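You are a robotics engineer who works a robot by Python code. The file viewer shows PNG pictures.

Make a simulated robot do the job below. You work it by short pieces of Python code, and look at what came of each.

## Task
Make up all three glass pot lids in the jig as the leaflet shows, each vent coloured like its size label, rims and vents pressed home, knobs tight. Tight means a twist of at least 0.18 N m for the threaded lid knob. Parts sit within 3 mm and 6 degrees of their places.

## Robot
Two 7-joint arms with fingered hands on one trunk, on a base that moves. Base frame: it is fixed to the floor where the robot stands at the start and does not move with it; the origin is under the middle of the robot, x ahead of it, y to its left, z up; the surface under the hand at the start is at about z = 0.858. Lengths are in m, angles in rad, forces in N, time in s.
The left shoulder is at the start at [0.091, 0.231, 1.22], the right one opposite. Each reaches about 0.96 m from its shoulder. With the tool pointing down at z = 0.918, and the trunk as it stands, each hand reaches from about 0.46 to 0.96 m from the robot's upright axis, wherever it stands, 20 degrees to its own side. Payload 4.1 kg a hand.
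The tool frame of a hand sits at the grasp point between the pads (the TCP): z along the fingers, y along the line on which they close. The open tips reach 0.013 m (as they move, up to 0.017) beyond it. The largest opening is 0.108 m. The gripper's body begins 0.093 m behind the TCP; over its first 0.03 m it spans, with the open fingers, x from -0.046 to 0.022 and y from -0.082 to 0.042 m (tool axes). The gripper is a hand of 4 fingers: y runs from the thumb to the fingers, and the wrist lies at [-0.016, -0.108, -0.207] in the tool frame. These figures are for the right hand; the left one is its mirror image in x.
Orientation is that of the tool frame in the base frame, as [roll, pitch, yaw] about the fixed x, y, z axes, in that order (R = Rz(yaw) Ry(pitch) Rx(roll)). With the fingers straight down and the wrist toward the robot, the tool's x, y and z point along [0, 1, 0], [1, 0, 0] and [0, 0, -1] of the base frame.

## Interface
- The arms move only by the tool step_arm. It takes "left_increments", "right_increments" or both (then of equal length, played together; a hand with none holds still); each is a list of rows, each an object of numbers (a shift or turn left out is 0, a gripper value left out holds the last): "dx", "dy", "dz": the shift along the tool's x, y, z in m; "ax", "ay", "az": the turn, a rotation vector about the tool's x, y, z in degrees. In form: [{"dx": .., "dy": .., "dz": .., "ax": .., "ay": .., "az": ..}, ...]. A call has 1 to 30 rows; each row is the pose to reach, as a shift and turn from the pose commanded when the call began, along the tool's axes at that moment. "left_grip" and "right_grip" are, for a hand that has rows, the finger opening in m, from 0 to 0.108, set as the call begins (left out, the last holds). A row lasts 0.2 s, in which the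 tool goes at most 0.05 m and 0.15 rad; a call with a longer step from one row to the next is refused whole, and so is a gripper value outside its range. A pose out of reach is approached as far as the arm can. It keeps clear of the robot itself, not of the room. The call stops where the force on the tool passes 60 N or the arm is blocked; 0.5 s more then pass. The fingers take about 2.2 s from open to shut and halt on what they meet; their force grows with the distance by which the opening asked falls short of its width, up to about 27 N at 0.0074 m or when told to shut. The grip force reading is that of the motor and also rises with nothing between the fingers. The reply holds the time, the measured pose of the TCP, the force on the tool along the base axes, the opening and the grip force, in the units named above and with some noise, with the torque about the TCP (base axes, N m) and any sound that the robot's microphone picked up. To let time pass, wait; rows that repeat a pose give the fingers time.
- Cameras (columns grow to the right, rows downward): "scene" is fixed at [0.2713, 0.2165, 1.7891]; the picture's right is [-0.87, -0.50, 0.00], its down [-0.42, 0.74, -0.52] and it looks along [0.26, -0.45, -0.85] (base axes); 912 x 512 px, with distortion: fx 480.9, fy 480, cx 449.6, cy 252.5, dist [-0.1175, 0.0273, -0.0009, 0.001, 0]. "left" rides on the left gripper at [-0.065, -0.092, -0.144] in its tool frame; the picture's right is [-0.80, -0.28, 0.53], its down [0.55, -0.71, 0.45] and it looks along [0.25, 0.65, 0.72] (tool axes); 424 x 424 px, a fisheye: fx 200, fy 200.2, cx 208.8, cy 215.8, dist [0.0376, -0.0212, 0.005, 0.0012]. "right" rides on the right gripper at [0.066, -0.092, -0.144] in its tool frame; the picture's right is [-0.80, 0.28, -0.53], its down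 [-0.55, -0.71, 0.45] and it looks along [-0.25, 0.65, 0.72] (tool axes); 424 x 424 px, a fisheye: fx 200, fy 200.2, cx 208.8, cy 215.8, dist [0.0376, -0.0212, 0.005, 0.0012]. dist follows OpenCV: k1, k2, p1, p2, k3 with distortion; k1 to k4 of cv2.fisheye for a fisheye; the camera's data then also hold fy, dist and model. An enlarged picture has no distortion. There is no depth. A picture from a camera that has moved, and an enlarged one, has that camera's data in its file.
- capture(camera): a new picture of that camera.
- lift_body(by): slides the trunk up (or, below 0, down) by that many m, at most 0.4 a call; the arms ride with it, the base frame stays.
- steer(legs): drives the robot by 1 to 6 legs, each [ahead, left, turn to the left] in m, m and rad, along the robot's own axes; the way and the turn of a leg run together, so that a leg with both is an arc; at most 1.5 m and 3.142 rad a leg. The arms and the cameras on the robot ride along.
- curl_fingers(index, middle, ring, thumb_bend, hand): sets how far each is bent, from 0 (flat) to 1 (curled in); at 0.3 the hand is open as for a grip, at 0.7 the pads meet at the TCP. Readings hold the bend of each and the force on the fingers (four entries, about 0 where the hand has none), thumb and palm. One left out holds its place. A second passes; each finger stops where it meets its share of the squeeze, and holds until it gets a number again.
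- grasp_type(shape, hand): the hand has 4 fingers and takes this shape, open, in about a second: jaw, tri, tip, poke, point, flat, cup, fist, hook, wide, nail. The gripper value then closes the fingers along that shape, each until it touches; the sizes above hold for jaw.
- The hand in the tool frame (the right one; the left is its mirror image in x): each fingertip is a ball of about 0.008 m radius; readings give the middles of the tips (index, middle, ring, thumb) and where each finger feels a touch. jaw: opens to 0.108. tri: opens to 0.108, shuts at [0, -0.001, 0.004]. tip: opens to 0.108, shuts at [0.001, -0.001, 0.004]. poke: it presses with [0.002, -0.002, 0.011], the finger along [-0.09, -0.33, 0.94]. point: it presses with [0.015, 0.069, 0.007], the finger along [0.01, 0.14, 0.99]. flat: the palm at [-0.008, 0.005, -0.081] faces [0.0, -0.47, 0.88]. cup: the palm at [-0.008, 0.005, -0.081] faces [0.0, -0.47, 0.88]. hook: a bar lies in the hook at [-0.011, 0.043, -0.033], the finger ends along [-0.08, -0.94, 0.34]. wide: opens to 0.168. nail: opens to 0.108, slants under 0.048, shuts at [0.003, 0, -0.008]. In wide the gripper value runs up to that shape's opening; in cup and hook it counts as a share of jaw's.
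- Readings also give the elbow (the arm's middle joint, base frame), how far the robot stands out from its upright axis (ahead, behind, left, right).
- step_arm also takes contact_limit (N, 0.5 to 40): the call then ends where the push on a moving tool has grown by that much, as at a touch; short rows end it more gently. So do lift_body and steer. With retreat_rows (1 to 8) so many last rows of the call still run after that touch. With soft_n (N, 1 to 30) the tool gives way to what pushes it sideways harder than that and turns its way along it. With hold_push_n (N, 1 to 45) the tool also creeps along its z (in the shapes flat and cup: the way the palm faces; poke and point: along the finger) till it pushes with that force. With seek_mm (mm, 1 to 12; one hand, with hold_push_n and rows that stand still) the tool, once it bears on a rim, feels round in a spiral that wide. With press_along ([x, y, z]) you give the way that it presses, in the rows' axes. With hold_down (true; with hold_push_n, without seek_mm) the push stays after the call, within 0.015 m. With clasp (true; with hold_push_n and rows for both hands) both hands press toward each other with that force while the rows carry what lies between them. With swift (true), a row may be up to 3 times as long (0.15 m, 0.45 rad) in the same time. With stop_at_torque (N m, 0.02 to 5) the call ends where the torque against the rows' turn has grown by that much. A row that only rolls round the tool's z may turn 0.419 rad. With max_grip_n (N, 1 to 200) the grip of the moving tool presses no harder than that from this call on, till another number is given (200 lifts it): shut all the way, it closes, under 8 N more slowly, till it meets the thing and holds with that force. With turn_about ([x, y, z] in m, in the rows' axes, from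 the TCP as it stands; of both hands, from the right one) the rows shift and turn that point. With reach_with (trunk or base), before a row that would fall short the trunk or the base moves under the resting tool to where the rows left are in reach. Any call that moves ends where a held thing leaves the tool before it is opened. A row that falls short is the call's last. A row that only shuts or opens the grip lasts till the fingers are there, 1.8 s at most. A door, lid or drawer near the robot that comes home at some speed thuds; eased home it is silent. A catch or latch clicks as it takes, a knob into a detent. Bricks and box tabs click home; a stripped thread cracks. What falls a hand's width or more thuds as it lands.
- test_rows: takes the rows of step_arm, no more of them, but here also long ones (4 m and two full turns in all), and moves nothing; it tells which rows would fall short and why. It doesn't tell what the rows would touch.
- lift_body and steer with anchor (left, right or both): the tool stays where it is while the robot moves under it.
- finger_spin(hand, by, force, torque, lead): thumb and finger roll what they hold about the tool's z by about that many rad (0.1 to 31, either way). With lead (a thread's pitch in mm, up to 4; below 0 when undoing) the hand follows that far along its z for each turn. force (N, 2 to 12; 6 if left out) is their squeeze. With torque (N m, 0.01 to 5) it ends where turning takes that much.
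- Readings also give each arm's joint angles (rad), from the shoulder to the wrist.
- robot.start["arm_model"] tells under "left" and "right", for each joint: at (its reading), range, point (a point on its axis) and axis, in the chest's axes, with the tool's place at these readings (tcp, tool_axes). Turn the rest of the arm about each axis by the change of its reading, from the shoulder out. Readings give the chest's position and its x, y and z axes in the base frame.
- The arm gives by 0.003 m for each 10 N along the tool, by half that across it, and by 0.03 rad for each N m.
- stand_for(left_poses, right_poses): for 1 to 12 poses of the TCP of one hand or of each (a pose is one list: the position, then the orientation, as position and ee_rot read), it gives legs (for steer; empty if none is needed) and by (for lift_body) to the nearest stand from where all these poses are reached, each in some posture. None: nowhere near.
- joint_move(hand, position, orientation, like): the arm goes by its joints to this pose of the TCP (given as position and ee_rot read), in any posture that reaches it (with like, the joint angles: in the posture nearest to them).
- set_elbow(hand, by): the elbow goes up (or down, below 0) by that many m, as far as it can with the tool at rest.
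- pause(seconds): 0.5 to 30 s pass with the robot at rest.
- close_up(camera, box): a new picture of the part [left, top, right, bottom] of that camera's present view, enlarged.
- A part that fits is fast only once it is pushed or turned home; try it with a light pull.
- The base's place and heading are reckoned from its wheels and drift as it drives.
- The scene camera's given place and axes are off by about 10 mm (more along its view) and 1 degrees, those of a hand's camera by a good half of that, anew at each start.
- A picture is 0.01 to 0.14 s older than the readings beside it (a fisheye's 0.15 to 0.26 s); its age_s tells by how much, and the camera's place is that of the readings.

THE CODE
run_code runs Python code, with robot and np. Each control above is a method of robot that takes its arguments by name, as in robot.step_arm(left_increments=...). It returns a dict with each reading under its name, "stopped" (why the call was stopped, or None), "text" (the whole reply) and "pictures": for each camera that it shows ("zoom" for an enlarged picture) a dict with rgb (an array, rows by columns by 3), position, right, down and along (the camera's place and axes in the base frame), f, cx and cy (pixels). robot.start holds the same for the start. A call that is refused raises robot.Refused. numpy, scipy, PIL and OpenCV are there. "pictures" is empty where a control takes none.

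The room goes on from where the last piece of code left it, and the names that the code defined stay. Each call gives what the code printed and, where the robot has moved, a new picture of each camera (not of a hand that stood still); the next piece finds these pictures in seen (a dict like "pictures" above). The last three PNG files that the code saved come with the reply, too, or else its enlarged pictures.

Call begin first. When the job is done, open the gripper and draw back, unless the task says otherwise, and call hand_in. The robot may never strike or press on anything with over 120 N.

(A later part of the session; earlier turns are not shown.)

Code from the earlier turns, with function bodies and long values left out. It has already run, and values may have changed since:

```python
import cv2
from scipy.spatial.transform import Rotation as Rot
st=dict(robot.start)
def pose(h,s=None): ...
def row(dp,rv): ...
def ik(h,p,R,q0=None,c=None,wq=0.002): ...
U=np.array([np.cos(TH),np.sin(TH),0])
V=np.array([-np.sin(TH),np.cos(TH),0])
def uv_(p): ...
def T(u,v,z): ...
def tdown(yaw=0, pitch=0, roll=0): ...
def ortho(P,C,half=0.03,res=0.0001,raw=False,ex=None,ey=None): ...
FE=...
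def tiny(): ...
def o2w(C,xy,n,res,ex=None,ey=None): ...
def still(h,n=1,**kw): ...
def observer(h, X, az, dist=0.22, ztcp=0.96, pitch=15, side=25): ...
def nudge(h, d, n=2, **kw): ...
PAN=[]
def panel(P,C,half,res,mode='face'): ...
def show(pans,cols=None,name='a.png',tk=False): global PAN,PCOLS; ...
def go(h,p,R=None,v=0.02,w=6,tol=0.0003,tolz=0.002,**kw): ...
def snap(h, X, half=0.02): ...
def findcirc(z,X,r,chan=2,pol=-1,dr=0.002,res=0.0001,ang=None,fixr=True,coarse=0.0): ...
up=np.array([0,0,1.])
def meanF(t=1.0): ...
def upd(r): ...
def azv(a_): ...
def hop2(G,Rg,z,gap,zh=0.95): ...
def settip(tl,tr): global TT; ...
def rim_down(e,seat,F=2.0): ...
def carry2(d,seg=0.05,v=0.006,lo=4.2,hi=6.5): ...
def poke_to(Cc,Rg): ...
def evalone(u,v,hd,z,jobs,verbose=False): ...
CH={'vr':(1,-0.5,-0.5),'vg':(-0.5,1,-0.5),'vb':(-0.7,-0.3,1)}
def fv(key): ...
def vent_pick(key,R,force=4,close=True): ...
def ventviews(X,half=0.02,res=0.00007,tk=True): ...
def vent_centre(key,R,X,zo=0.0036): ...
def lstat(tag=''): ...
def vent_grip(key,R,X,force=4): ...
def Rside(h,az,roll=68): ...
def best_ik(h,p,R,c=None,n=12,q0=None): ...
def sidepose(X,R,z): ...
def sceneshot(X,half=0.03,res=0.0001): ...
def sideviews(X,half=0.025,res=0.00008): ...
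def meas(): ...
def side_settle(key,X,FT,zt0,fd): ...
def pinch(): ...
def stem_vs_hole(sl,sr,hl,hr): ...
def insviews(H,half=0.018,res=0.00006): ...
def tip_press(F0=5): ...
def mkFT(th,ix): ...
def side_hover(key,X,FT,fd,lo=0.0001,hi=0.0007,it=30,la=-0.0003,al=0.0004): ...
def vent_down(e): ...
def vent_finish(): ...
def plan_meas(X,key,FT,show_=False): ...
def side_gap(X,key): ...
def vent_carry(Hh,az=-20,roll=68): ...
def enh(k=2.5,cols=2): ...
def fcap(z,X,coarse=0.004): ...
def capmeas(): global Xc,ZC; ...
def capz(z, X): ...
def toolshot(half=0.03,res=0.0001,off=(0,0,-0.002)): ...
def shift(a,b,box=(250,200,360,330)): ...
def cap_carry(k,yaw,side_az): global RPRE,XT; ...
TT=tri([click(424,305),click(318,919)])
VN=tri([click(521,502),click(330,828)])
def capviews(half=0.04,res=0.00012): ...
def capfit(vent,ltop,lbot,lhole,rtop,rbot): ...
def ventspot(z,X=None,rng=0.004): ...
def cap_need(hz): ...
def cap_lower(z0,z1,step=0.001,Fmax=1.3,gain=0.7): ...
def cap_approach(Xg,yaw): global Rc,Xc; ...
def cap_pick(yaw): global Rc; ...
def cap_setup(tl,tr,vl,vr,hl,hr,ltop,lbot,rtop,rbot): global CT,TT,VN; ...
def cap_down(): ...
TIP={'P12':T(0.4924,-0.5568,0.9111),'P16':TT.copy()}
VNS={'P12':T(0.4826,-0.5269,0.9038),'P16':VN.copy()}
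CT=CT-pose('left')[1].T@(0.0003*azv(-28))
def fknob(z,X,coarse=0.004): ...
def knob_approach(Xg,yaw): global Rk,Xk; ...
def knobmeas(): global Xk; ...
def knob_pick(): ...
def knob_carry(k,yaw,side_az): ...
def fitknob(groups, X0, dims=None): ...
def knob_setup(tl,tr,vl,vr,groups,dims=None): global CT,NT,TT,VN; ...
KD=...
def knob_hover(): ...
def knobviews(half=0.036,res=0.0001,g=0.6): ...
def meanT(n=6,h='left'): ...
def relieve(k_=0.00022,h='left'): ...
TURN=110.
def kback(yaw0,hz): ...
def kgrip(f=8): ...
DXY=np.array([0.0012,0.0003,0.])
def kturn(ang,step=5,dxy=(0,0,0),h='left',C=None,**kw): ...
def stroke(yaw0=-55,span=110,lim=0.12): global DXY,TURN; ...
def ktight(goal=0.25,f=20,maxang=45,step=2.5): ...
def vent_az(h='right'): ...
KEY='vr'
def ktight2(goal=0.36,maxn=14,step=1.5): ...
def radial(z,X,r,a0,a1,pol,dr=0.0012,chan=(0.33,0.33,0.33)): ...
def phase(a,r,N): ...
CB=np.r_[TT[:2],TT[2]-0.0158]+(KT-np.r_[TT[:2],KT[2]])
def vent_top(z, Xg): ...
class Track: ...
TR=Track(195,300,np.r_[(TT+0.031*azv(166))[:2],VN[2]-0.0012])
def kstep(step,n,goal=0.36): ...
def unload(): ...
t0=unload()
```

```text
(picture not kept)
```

```python
def vent_now():
    # azimuth of the vent from the scene camera or the left camera
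    z=snap('left',TT-0.008*up,0.05); res=0.0002; X=np.r_[TT[:2],VN[2]-0.003]; im=ortho(z,X,0.045,res).astype(np.float32)
    s=(im@np.array(CH[KEY],np.float32))/(im.sum(2)+30); n=im.shape[0]; yy,xx=np.mgrid[:n,:n]; rr=np.hypot(xx-(n-1)/2,yy-(n-1)/2)*res
    m=((s>0.2)&(rr>0.022)).astype(np.uint8); k_,lab,stt,cen=cv2.connectedComponentsWithStats(m)
    if k_<2: return None
    i=1+stt[1:,4].argmax(); Y=o2w(X,cen[i],n,res); Y2,q=ventspot(z,np.r_[Y[:2],VN[2]],0.005); d=Y2-TT
    return Y2,np.degrees(np.arctan2(d@V,d@U))%360,np.linalg.norm(d[:2])*1000,q
def chunks(n,cap_=0.45,ang=10):
    for i in range(n):
        t0=meanT(2)[0][2]
        r=kturn(ang,1,DXY*ang/110,stop_at_torque=max(0.08,cap_-t0)); Tm,Fm=meanT(3); v=vent_now()
        print('   t0 %.2f held %.3f'%(t0,Tm[2]),Fm.round(1),'vent',None if v is None else np.round(v[1:],1))
        if r['stopped'] or st['heard']: return True
        d=np.r_[Fm[:2]*0.00012*(np.linalg.norm(Fm[:2])>2.5),0.0005*np.sign(Fm[2]-2)*(abs(Fm[2]-2)>2.5)]
        if np.linalg.norm(d)>0: nudge('left',d,1)
unload(); print(vent_now()[1:])
chunks(4); tiny()
```

```text
unloaded [-0.003 -0.01   0.003] [ 2.  -1.1  0.1]
(np.float64(134.8603059169694), np.float64(32.121510289838916), np.float32(45.775967))
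turned 9.8 F [1.8, -3.1, -0.1] T [0.01, -0.01, 0.34] ff [15.1, 14.2, 0.0, 0.0, 24.5, 0.0] z 0.9376 | None
   t0 0.01 held 0.287 [ 0.8 -3.3  0.2] vent [129.2  30.9  51.1]
turned 9.7 F [0.8, -5.2, 1.8] T [-0.05, 0.04, 0.42] ff [15.8, 15.3, 0.0, 0.0, 24.4, 0.1] z 0.9375 | None
   t0 0.23 held 0.330 [ 0.4 -5.1  1.8] vent [120.3  31.1  61.6]
turned 9.6 F [1.4, -4.7, -0.1] T [-0.04, 0.0, 0.43] ff [14.7, 13.7, 0.0, 0.1, 24.1, 0.1] z 0.9370 | None
   t0 0.30 held 0.350 [ 1.2 -4.7  0.3] vent [112.6  31.2  60.7]
turned 9.5 F [0.9, -7.4, 0.3] T [-0.05, -0.01, 0.44] ff [14.4, 14.1, 0.0, 0.0, 23.7, 0.0] z 0.9364 | None
   t0 0.25 held 0.370 [ 0.7 -6.9 -0. ] vent [106.7  30.9  65.6]
at 2878 s; pictures: scene, left, t.png
```

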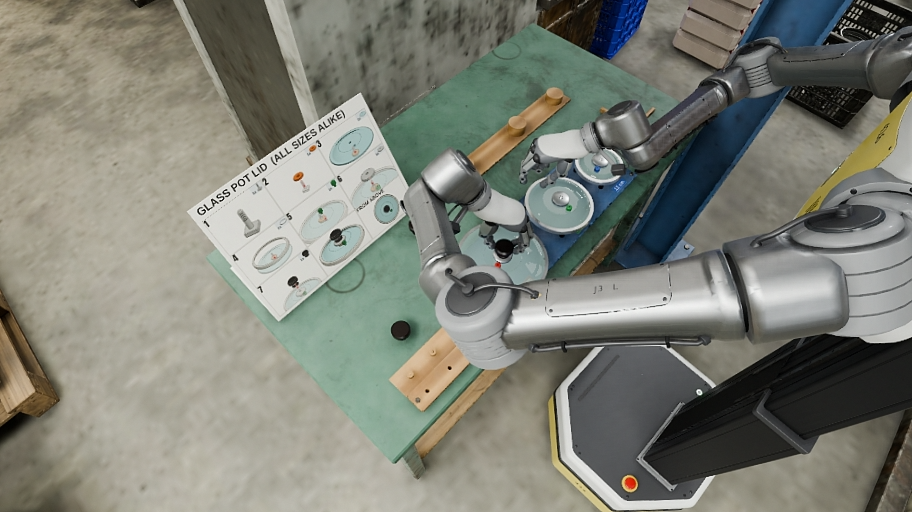

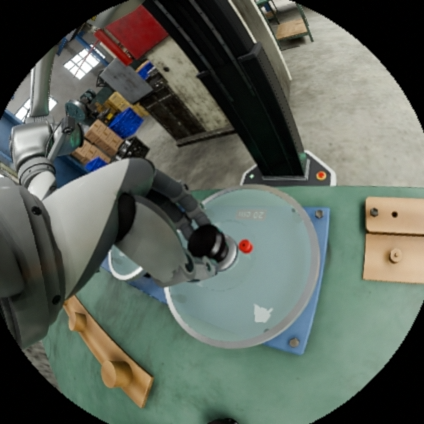

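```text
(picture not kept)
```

```python
relieve(0.00015); unload(); relieve(0.00015); still('left',2,grip=0.056); nudge('left',[0,0,0.035],5)
go('left',T(0.545,0.0,0.975),tdown(-60,0.5),tol=0,v=0.02,w=5)
X=FE['P20']+0.005*up; v=snap('right',X,0.12); show([panel(v,X,0.12,0.0003),panel(snap('left',X,0.12),X,0.12,0.0003)],2); print(st['left_joint angles'],st['heard'])
```

```text
unloaded [-0.02  -0.023  0.043] [ 0.8 -3.6 -0.1]
[0.457, 1.244, -0.888, 1.426, -1.119, 0.724, 1.958] None
at 2894 s; pictures: scene, left, a.png
```

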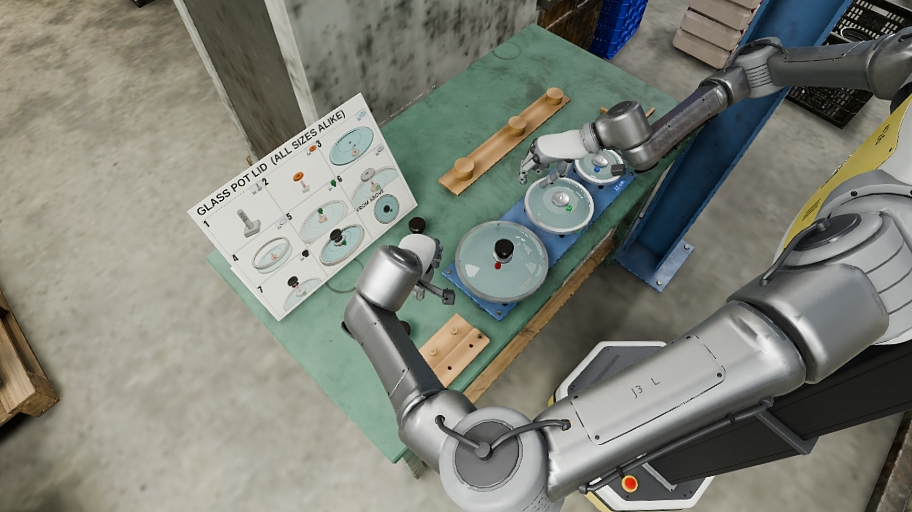

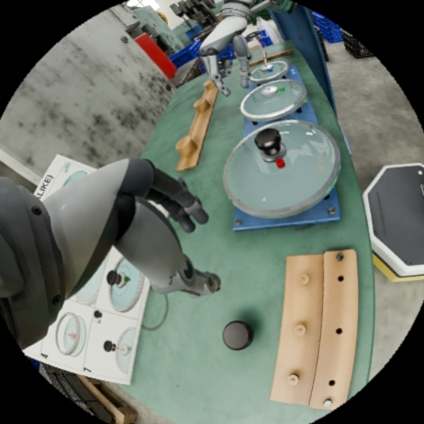

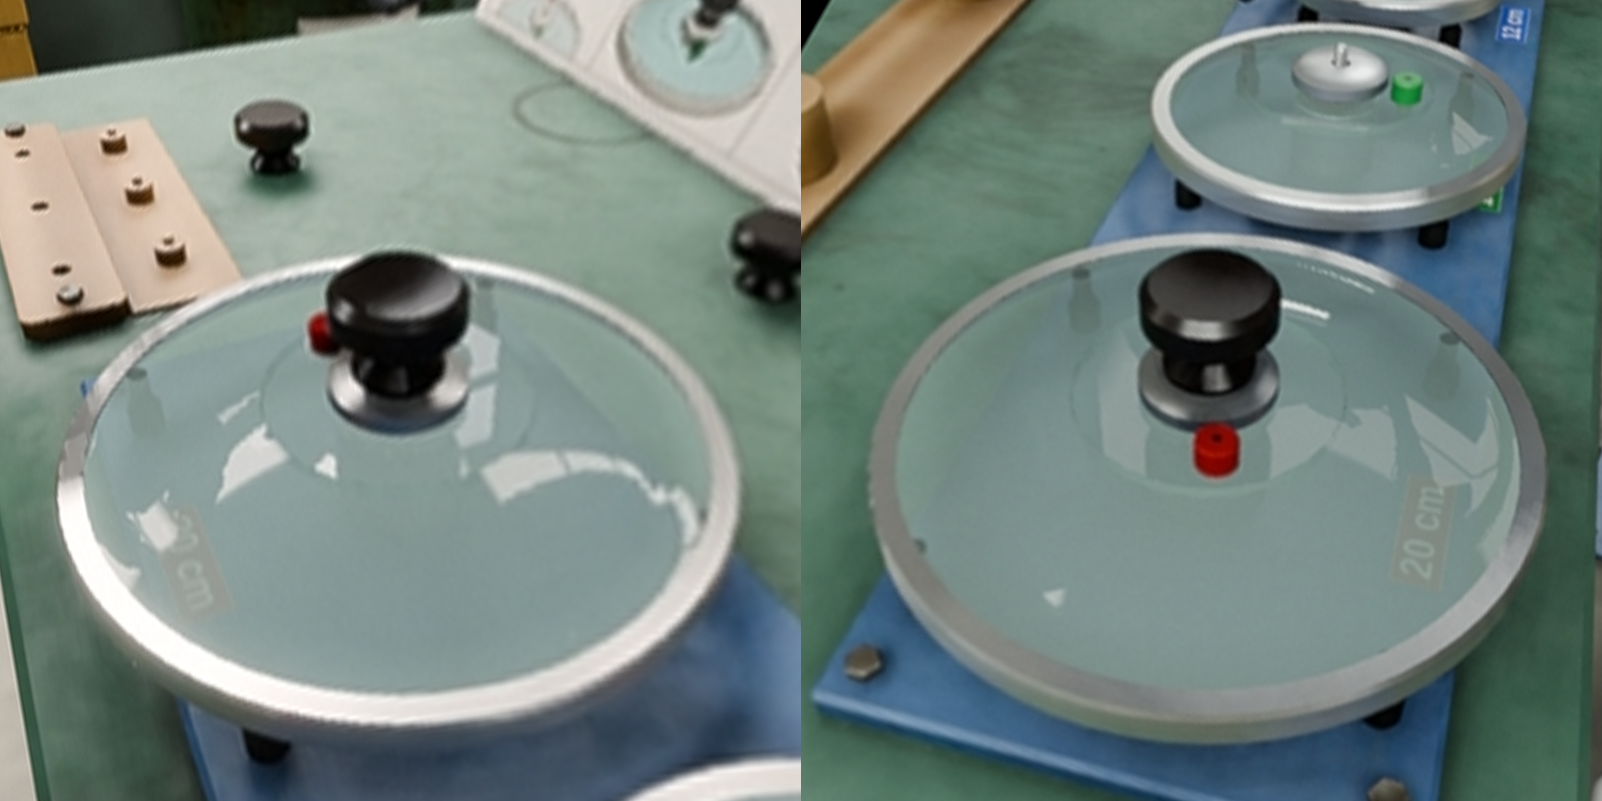

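```python
VNS['P20']=T(0,0,0)+np.r_[(TIP['P20']+0.031*azv(107))[:2],0.9134]
upd(robot.set_elbow(hand='left',by=-0.07)); print(st['left_joint angles'],uv_(np.array(st['left_elbow'])))
p,R=observer('right',FE['P16'],65,0.22,0.96); go('right',p,R,tol=0,v=0.03,w=5)
q0=np.array(st['left_joint angles'])
for k_,yaws in (('P16',(-65,-75,-120,-150,-170,-180)),('P12',(-80,-90,-120,-140,-160,-180))):
    q=q0
    for yaw in yaws:
        q,e,pts=ik('left',TIP[k_]+0.018*up,tdown(yaw,0.5),q); print(k_,yaw,q.round(2),round(e,4),uv_(pts[3]).round(2))
still('left',1,grip=0.058,max_grip_n=8); knob_approach(T(0.541,0.085,0.878),-45)
```

```text
[0.264, 1.035, -0.401, 1.395, -1.475, 1.011, 2.051] [0.185  0.1871 1.224 ]
P16 -65 [ 0.46  0.41 -0.63  1.61 -2.31  1.1   2.76] 0.0 [ 0.26 -0.02  1.1 ]
P16 -75 [ 0.5   0.41 -0.65  1.53 -2.16  1.11  2.54] 0.0 [ 0.28 -0.02  1.11]
P16 -120 [ 0.67  0.32 -0.69  1.18 -1.83  1.44  1.68] 0.0 [ 0.33 -0.07  1.14]
P16 -150 [ 0.82  0.24 -0.78  0.95 -1.78  1.67  1.21] 0.0 [ 0.36 -0.11  1.17]
P16 -170 [ 0.91  0.18 -0.87  0.82 -1.81  1.79  0.9 ] 0.0 [ 0.38 -0.14  1.19]
P16 -180 [ 0.95  0.16 -0.92  0.77 -1.83  1.84  0.75] 0.0 [ 0.39 -0.16  1.2 ]
P12 -80 [ 0.72  0.1  -0.81  1.18 -2.22  1.01  2.59] 0.0 [ 0.33 -0.15  1.14]
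P12 -90 [ 0.75  0.08 -0.8   1.09 -2.09  1.05  2.34] 0.0 [ 0.33 -0.16  1.14]
P12 -120 [ 0.87 -0.02 -0.75  0.77 -1.88  1.28  1.68] 0.0 [ 0.35 -0.21  1.17]
P12 -140 [ 1.01 -0.13 -0.74  0.46 -1.84  1.44  1.27] 0.0 [ 0.37 -0.26  1.21]
P12 -160 [ 1.15 -0.3   0.26  0.12 -2.86  1.6   0.81] 0.007 [ 0.37 -0.31  1.26]
P12 -180 [ 1.18 -0.33  0.12  0.12 -2.86  1.7   0.56] 0.0252 [ 0.36 -0.33  1.27]
[0.5389 0.0857 0.878 ] 0.02 0.5416666666666666 [0.141, 0.998, -0.326, 1.218, -1.447, 0.866, 1.998] [[-0.009, 0.0354, 0.0045], [0.0093, 0.0372, 0.0043], [0.0267, -0.008, -0.0602], [0.004, -0.0369, 0.0025]]
at 2902 s; pictures: scene, right, left, a.png
```

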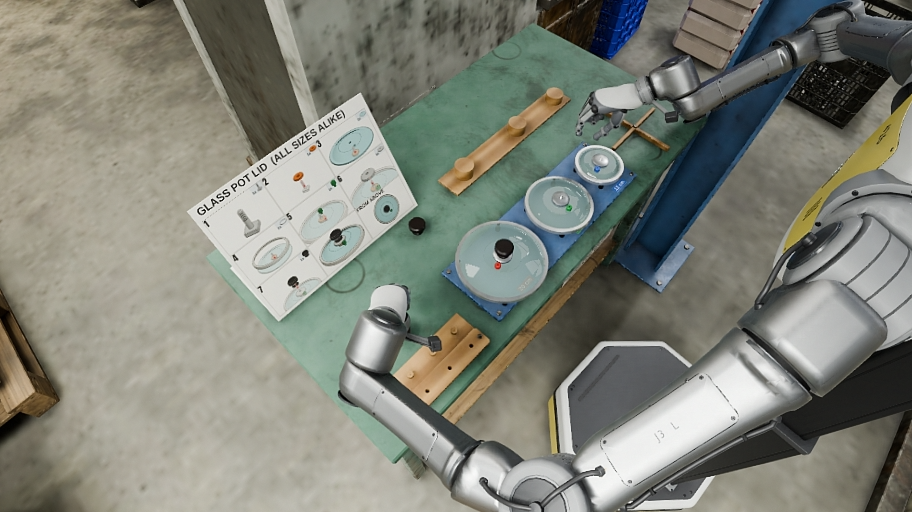

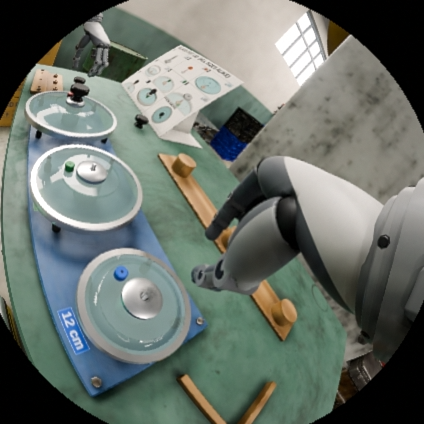

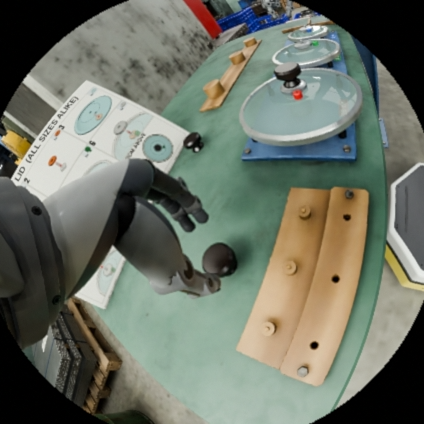

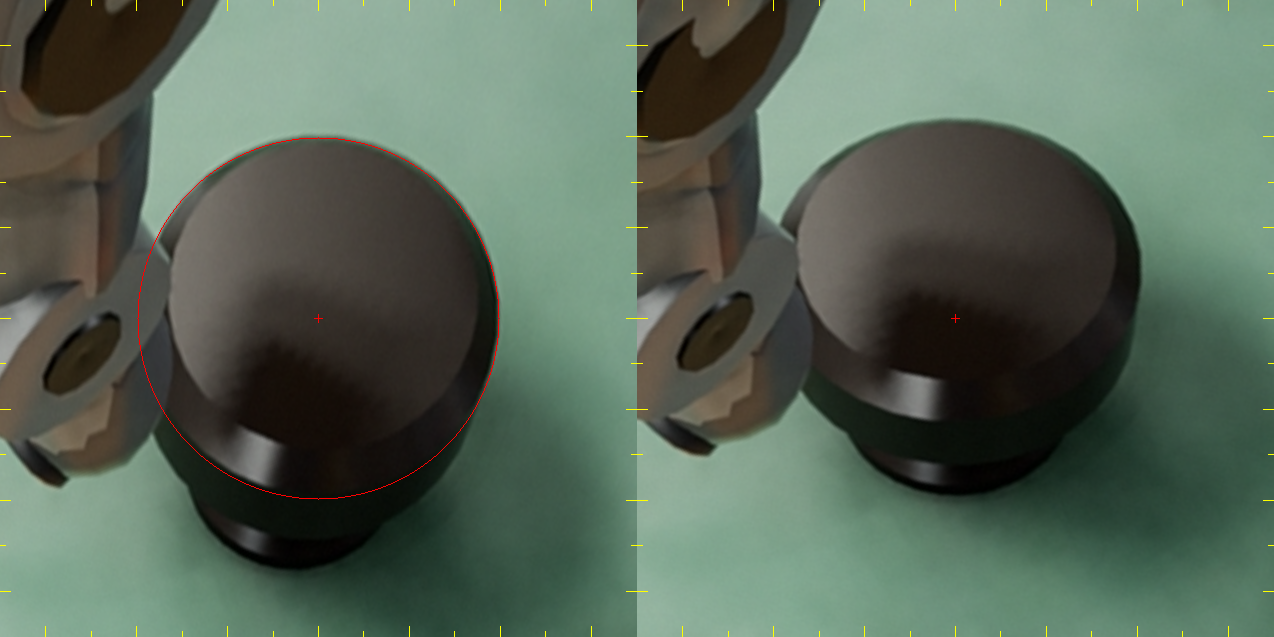

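```python
OFFK=np.array([0.001,-0.001,-0.001]); knob_pick()
assert st['left_finger forces'][4]>3
def knob_carry(k,yaw,side_az):
    XT=TIP[k]
    go('left',np.r_[pose('left')[0][:2],0.995],tol=0,v=0.012)
    R=tdown(yaw,0.5); X=XT+0.028*azv(side_az)
    go('left',np.r_[X[:2],0.995],R,tol=0,v=0.018,w=3.5); print(st['left_joint angles'])
    go('left',np.r_[X[:2],XT[2]+0.033],R,tol=0,v=0.008); lstat()
    C=0.5*(X+XT)+0.010*up
    vs=[snap(h,C,0.055) for h in ('left','right')]
    show([panel(vs[0],C-0.008*up,0.05,0.00012),panel(vs[1],C,0.05,0.00012)],2,tk=True)
    for p in PAN: p['im']=(255*(p['im']/255.)**0.6).astype(np.uint8)
    show(PAN,2,tk=True)
k='P16'; KEY='vg'; knob_carry(k,-68,60)
```

```text
servo 2 [[-1.4, 1.1, -1.1], [0.4, -0.6, -0.4]] ... [[-1.4, 1.1, -1.1], [0.4, -0.6, -0.4]]
left p [ 0.5458 -0.0346  0.8777] rot [179.5  -0.1  32. ] F [-0.4, 0.9, 1.1] T [0.01, -0.02, 0.02] w 0.0321 gf 6.4 ff [1.8, 3.0, 0.0, 0.0, 5.4, 0.0] | stop: None
left p [ 0.5459 -0.0347  0.8776] rot [179.5  -0.1  32. ] F [-0.7, -0.2, 1.6] T [0.0, -0.02, 0.02] w 0.0321 gf 7.6 ff [2.6, 3.8, 0.0, 0.0, 6.4, 0.2] | stop: None
[[-0.0091, 0.0213, 0.0033], [0.0091, 0.0224, 0.0046], [0.0275, -0.0062, -0.0707], [0.0017, -0.0264, 0.0035]] [[-0.0058, 0.0169, 0.0033], [0.007, 0.0183, 0.0039], None, [0.0018, -0.0195, 0.0034]]
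 F [-0.2  0.1  0.6] ff [2.5, 7.0] z 0.8808 w 0.0322 touch [-0.0074, 0.0171, 0.0041] [0.0029, -0.0198, 0.0031]
[[-0.0097, 0.023, 0.0037], [0.0102, 0.0221, 0.0042], [0.0272, -0.0036, -0.0714], [0.002, -0.026, 0.0033]] [[-0.0074, 0.0171, 0.0041], [0.0069, 0.0184, 0.0041], None, [0.0029, -0.0198, 0.0031]]
[0.62, 0.592, -0.745, 1.698, -2.114, 1.087, 2.855]
 F [-0.  -0.2  0.4] ff [3.5, 6.8] z 0.9482 w 0.0317 touch [-0.006, 0.0176, 0.004] [0.0015, -0.0196, 0.0038]
at 2923 s; pictures: scene, left, a.png
```

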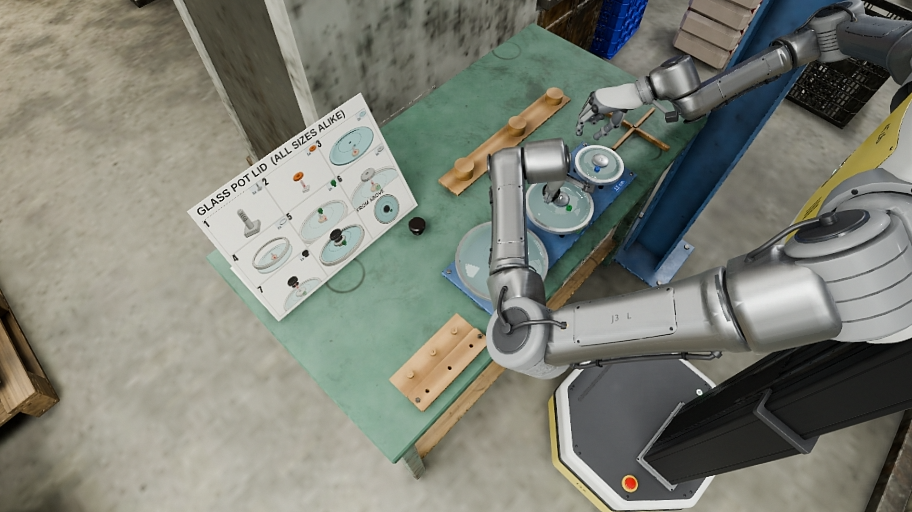

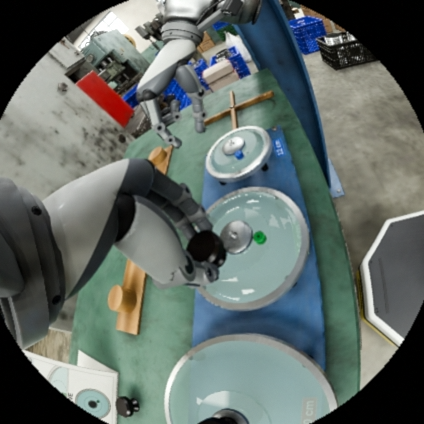

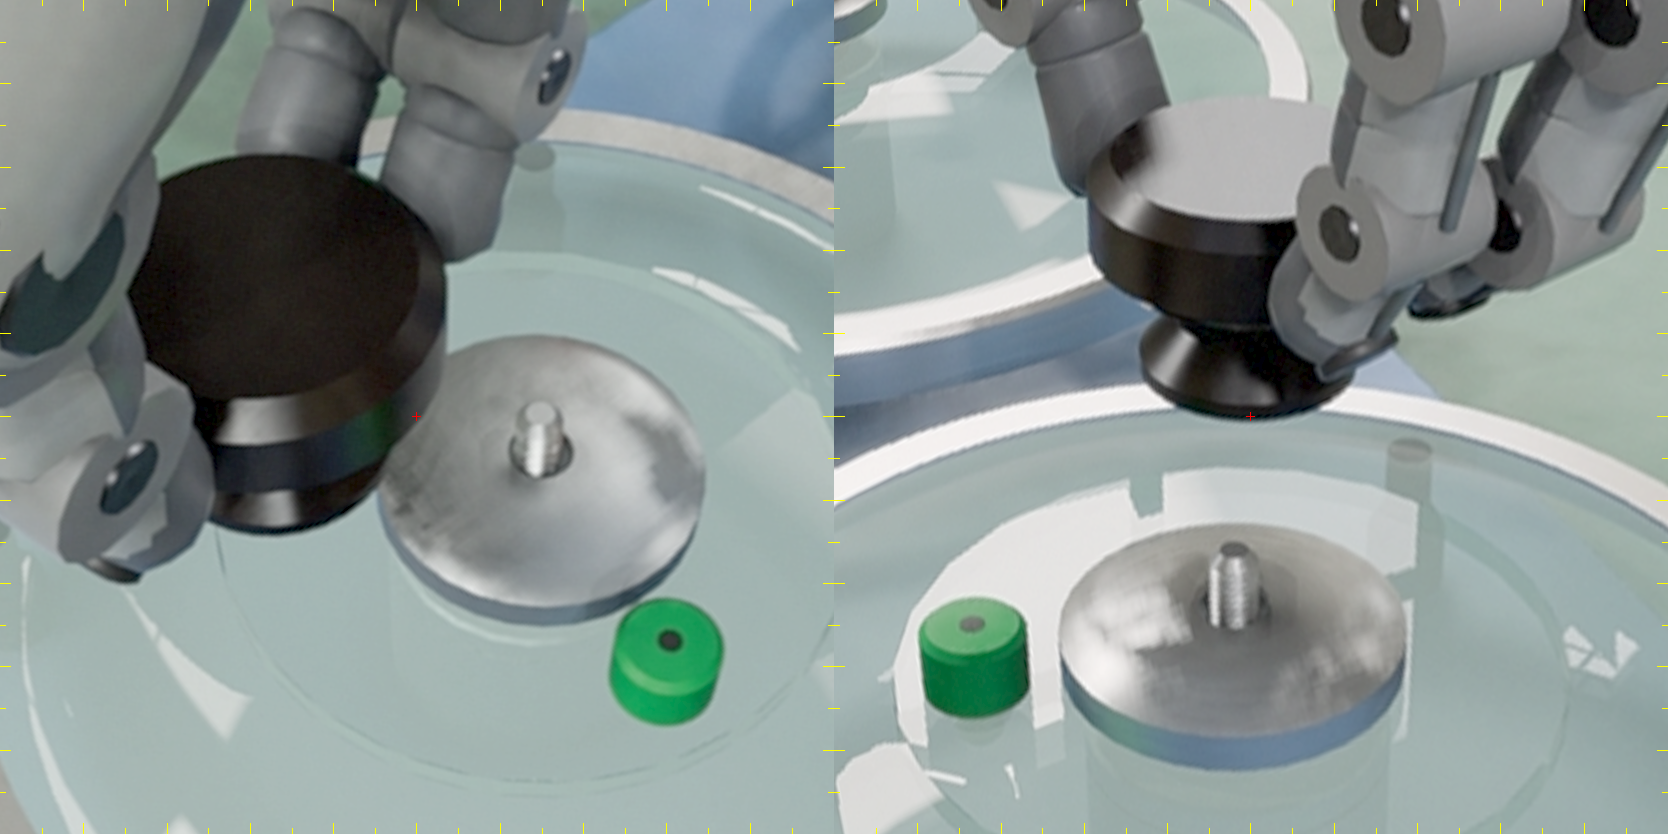

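```python
_=knob_setup((541,411),(1234,550),(670,640),(972,624),
 [[(270,155),(417,270),(270,398),(350,378),(400,330),(200,393),(200,165),(1110,163),(1255,97),(1180,105),(1320,104),(1255,221),(1180,210),(1135,190)],
  [(270,445),(340,428),(410,375),(447,285),(1088,190),(1130,231),(1190,251),(1255,256)],
  [(270,492),(340,477),(400,436),(1130,293),(1190,321),(1255,329)],
  [(270,535),(320,526),(362,500),(222,527),(1180,405),(1250,420),(1310,409),(1150,384)]],KD)
vs=knob_hover()
```

```text
tri [ 0.4921 -0.3876  0.9168] miss mm [0.45, 0.45]
tri [ 0.4622 -0.3792  0.9098] miss mm [0.54, 0.54]
foot [ 0.5072 -0.3584  0.9229] n [ 0.0195 -0.0042  0.9998] tilt 1.1 dims [] rms 0.54 max 1.62
vent [-0.59  0.16  0.  ] 36.206047
CT [ 0.0002 -0.0034  0.0261] [ 0.0085  0.0227 -0.9997]
1.1417094868555804
[ 0.0003 -0.0022  1.    ]
servo 10 [[-1.0, -0.3, -3.7], [0.1, 0.5, 1.1]] ... [[0.7, -0.4, -0.1], [-0.1, -0.2, -0.1]]
 F [-0.3  0.1  0.7] ff [3.1, 6.6] z 0.9446 w 0.0322 touch [-0.0059, 0.017, 0.004] [0.0029, -0.0208, 0.0032]
at 2940 s; pictures: scene, left, a.png
```

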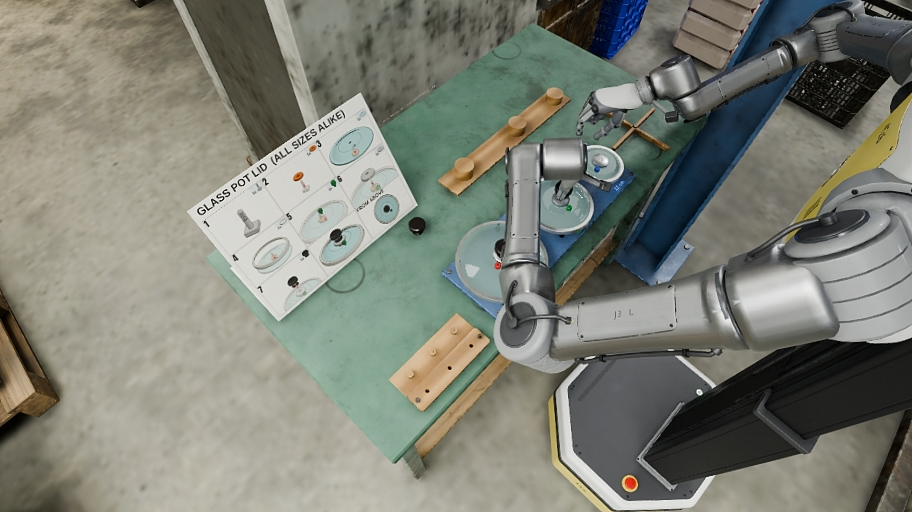

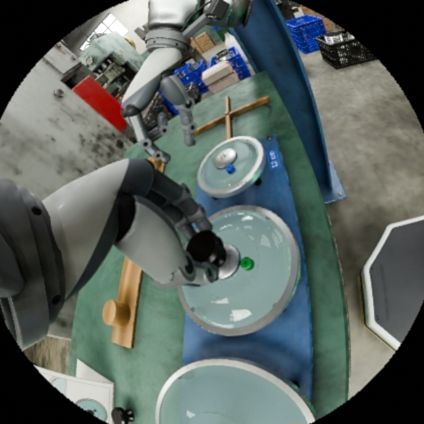

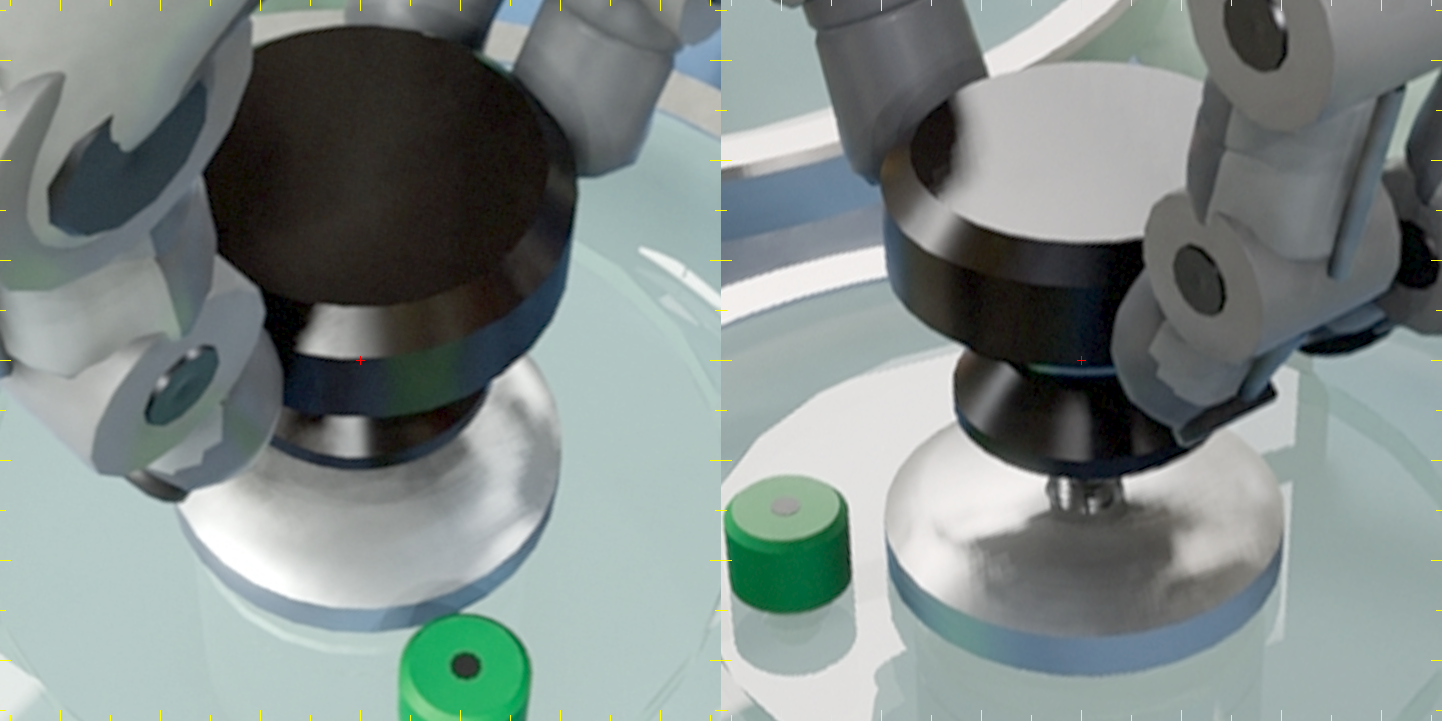

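```python
CT=CT+pose('left')[1].T@(0.0003*azv(-25))
cap_lower(0.002,-0.008,step=0.0008,Fmax=1.3); lstat(); H0K=-cap_need(0)[2]; print(H0K); vs=knobviews()
```

```text
[h2.5 e-0.4 -0.1 F0.0 -0.1 -0.5 ff3.0] [h2.8 e0.8 -0.6 F-0.1 0.2 -0.5 ff3.0] [h2.8 e0.4 -0.5 F0.1 0.4 -0.1 ff3.0] [h0.8 e-0.4 -0.1 F-0.2 0.3 -0.5 ff3.0] [h-1.1 e-1.2 0.3 F0.5 -0.1 -0.4 ff2.6] [h-0.9 e-0.1 0.2 F0.2 -0.0 -0.1 ff2.9] [h-2.4 e-0.1 -0.4 F0.1 0.0 -0.7 ff2.8] [h-2.5 e0.1 -0.1 F0.3 0.1 -0.1 ff2.8] [h-3.9 e1.0 0.0 F0.7 0.4 -1.8 ff2.6] [h-4.7 e0.2 0.2 F0.2 0.3 -1.1 ff2.9] [h-5.2 e-0.3 0.2 F0.2 0.3 1.5 ff3.0] force
 F [ 0.4 -0.1 -1.2] ff [2.8, 6.5] z 0.9374 w 0.0329 touch [-0.0071, 0.0172, 0.0046] [0.0019, -0.0215, 0.0036]
-0.005139305693375951
at 2955 s; pictures: scene, left, a.png
```

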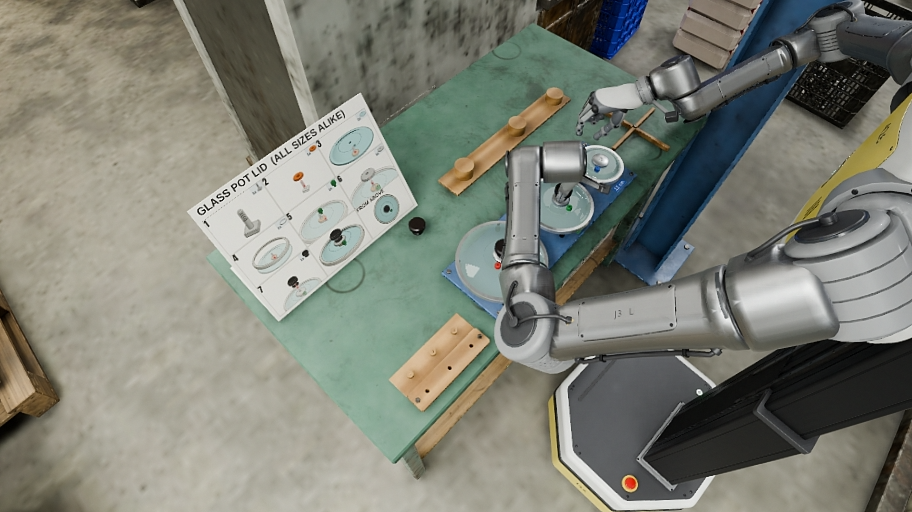

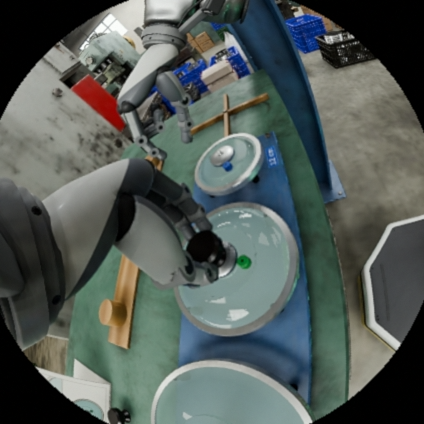

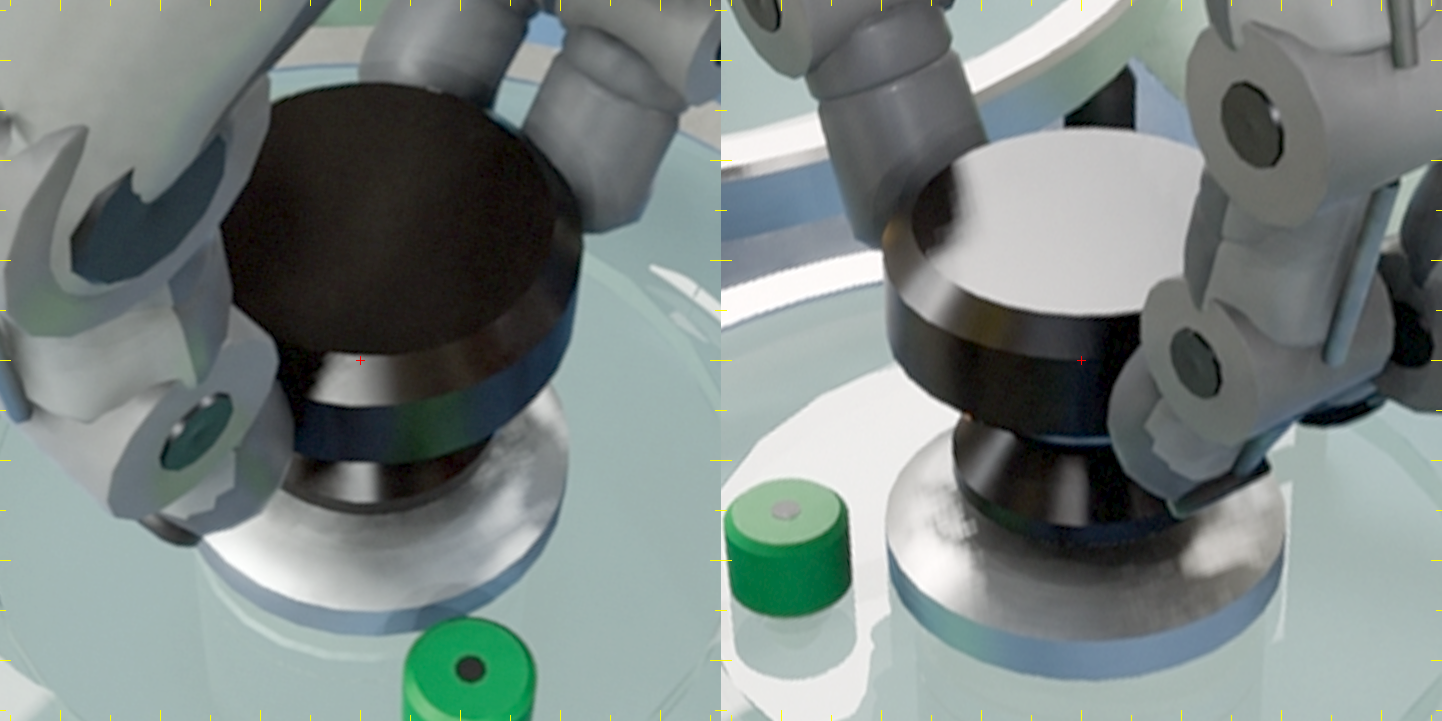

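```python
def kstart(spans):
    global TURN
    TURN=0
    for a in spans:
        r=kturn(a,4,hold_push_n=2.5,stop_at_torque=0.12); TURN+=a; print(relieve().round(1),st['left_joint angles'],uv_(np.array(st['left_elbow'])).round(2))
        if r['stopped']: return
    z0=pose('left')[0][2]
    for i in range(5):
        nudge('left',[0,0,0.0005],1); F=meanF(0.5)[0]; print(F,round((pose('left')[0][2]-z0)*1000,1))
        if F[2]<-1.0: break
    for i in range(4):
        nudge('left',[0,0,-0.0005],1); F=meanF(0.5)[0]; print(F)
        if F[2]>-0.3: break
kstart((50,50)); vs=knobviews()
```

```text
turned 49.7 F [2.9, 0.6, 2.4] T [0.03, -0.02, 0.04] ff [2.3, 4.1, 0.0, 0.1, 7.8, 0.0] z 0.9373 | None
[1.9 1.3 2.5] [0.738, 0.443, -0.909, 1.251, -1.634, 1.253, 1.751] [ 0.35 -0.03  1.17]
turned 50.0 F [1.5, -1.1, 2.3] T [0.01, -0.1, 0.03] ff [2.2, 4.1, 0.1, 0.0, 7.9, 0.0] z 0.9376 | None
[ 1.9 -0.9  2.4] [0.96, 0.279, -1.091, 0.909, -1.555, 1.667, 0.97] [ 0.4  -0.12  1.21]
[0.85 0.5  0.32] -0.6
[1.13 0.42 0.15] -0.6
[ 0.94 -0.32 -1.85] -0.1
[ 1.26 -1.54  0.11]
at 2971 s; pictures: scene, left, a.png
```

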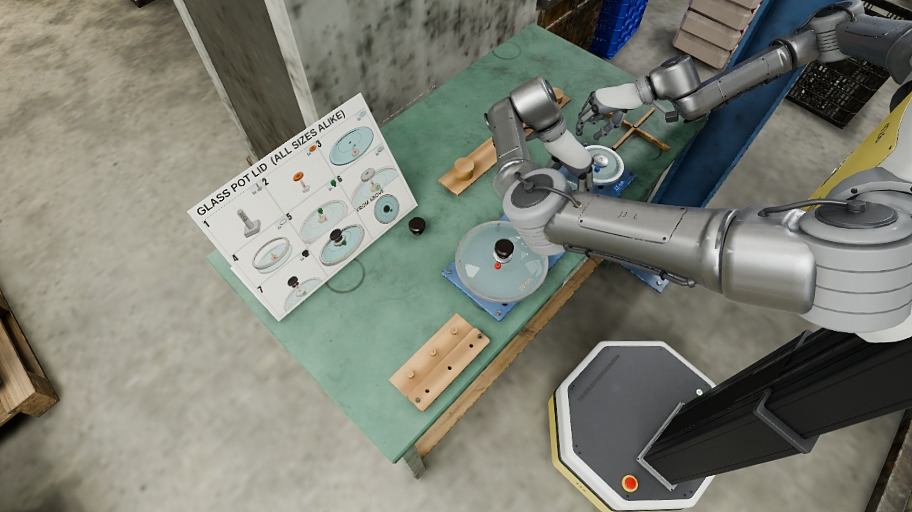

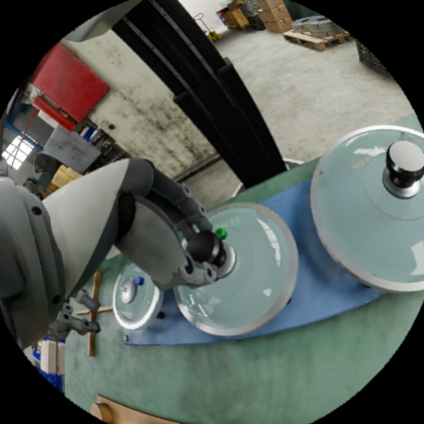

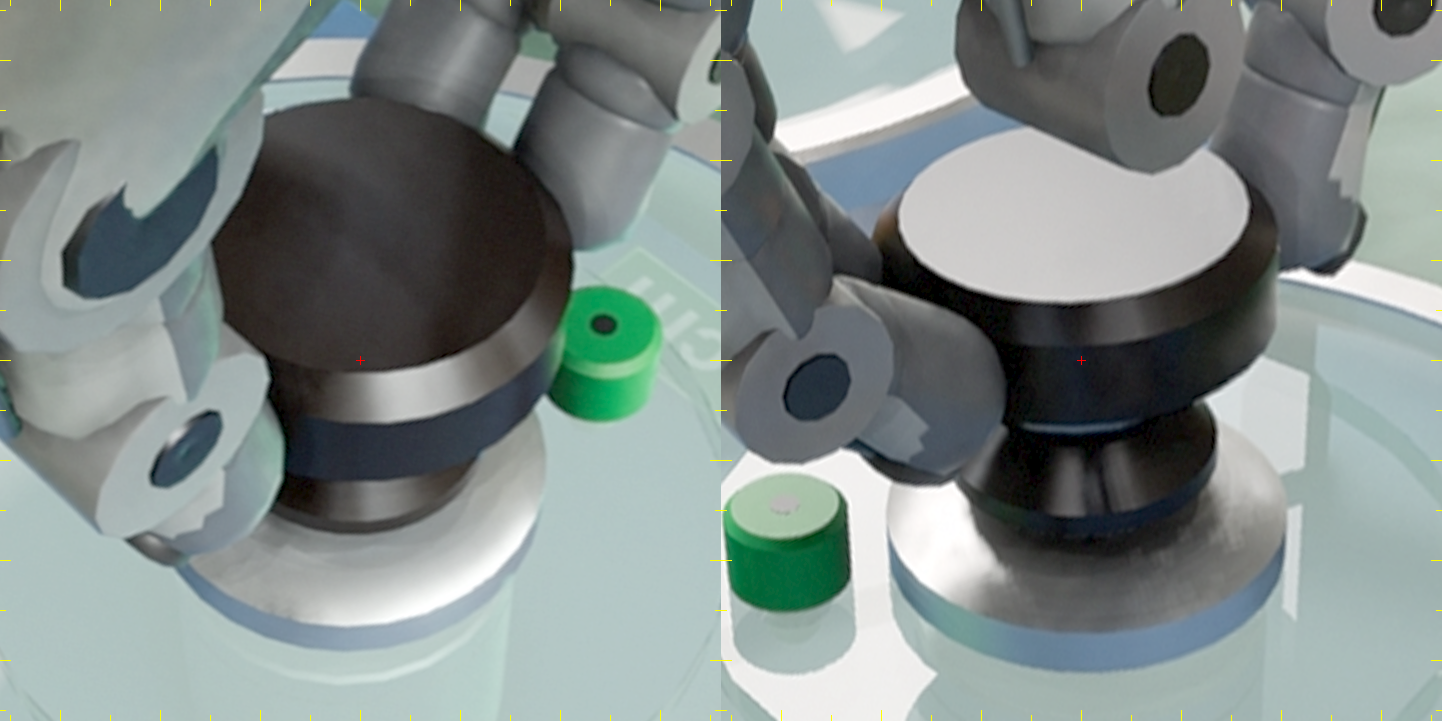

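```python
DXY=np.array([0.0015,0.0003,0.]); H0K=-0.0048
for i in range(5):
    r=stroke(-68,100)
    if r['stopped']: break
print(st['left_joint angles'],uv_(np.array(st['left_elbow'])).round(2)); vs=knobviews()
```

```text
grip F [-0.8  1.9 -0.2] ff [4.2, 3.6, 0.0, 0.1, 8.1, 0.1] touch z [0.0043, 0.004, None, 0.003]
turned 100.2 F [0.9, -0.3, 1.9] T [0.02, -0.05, 0.04] ff [3.6, 4.2, 0.0, 0.1, 8.5, 0.1] z 0.9364 | None
total 200 [ 0.9 -0.9  2.8] [1.6 0.2 0. ]
grip F [-0.1  0.2 -0.4] ff [3.0, 2.8, 0.0, 0.0, 5.5, 0.1] touch z [0.0047, 0.0042, None, 0.0033]
turned 100.3 F [0.3, -0.2, 3.9] T [0.0, -0.02, 0.02] ff [2.9, 3.3, 0.0, 0.1, 7.3, 0.1] z 0.9370 | None
total 300 [ 1.2 -0.3  3.2] [1.8 0.1 0. ]
grip F [ 0.1  0.4 -0.3] ff [2.4, 3.2, 0.0, 0.0, 6.4, 0.1] touch z [0.0038, 0.0049, None, 0.0036]
turned 100.2 F [2.1, -2.4, 1.9] T [-0.04, -0.03, 0.03] ff [2.9, 4.6, 0.0, 0.0, 7.7, 0.0] z 0.9361 | None
total 401 [ 1.1 -1.5  2.4] [ 2.  -0.1  0. ]
grip F [ 0.4  1.  -0.1] ff [3.2, 3.3, 0.1, 0.0, 7.4, 0.0] touch z [0.004, 0.0045, None, 0.0041]
turned 100.3 F [0.6, -0.5, 2.1] T [0.0, 0.0, 0.03] ff [3.0, 4.2, 0.0, 0.0, 7.8, 0.0] z 0.9362 | None
total 501 [ 1.7 -0.9  2.9] [ 2.2 -0.2  0. ]
grip F [ 0.1 -0.2  0.3] ff [3.5, 3.3, 0.1, 0.1, 6.1, 0.1] touch z [0.0026, 0.0038, None, 0.003]
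turned 99.6 F [-1.9, -0.2, 2.6] T [0.01, 0.03, 0.04] ff [4.5, 4.4, 0.0, 0.0, 7.0, 0.0] z 0.9345 | None
total 600 [-2.   0.6  2.6] [ 1.9 -0.1  0. ]
[0.979, 0.271, -1.131, 0.878, -1.532, 1.649, 0.963] [ 0.4  -0.13  1.21]
at 3055 s; pictures: scene, left, a.png
```

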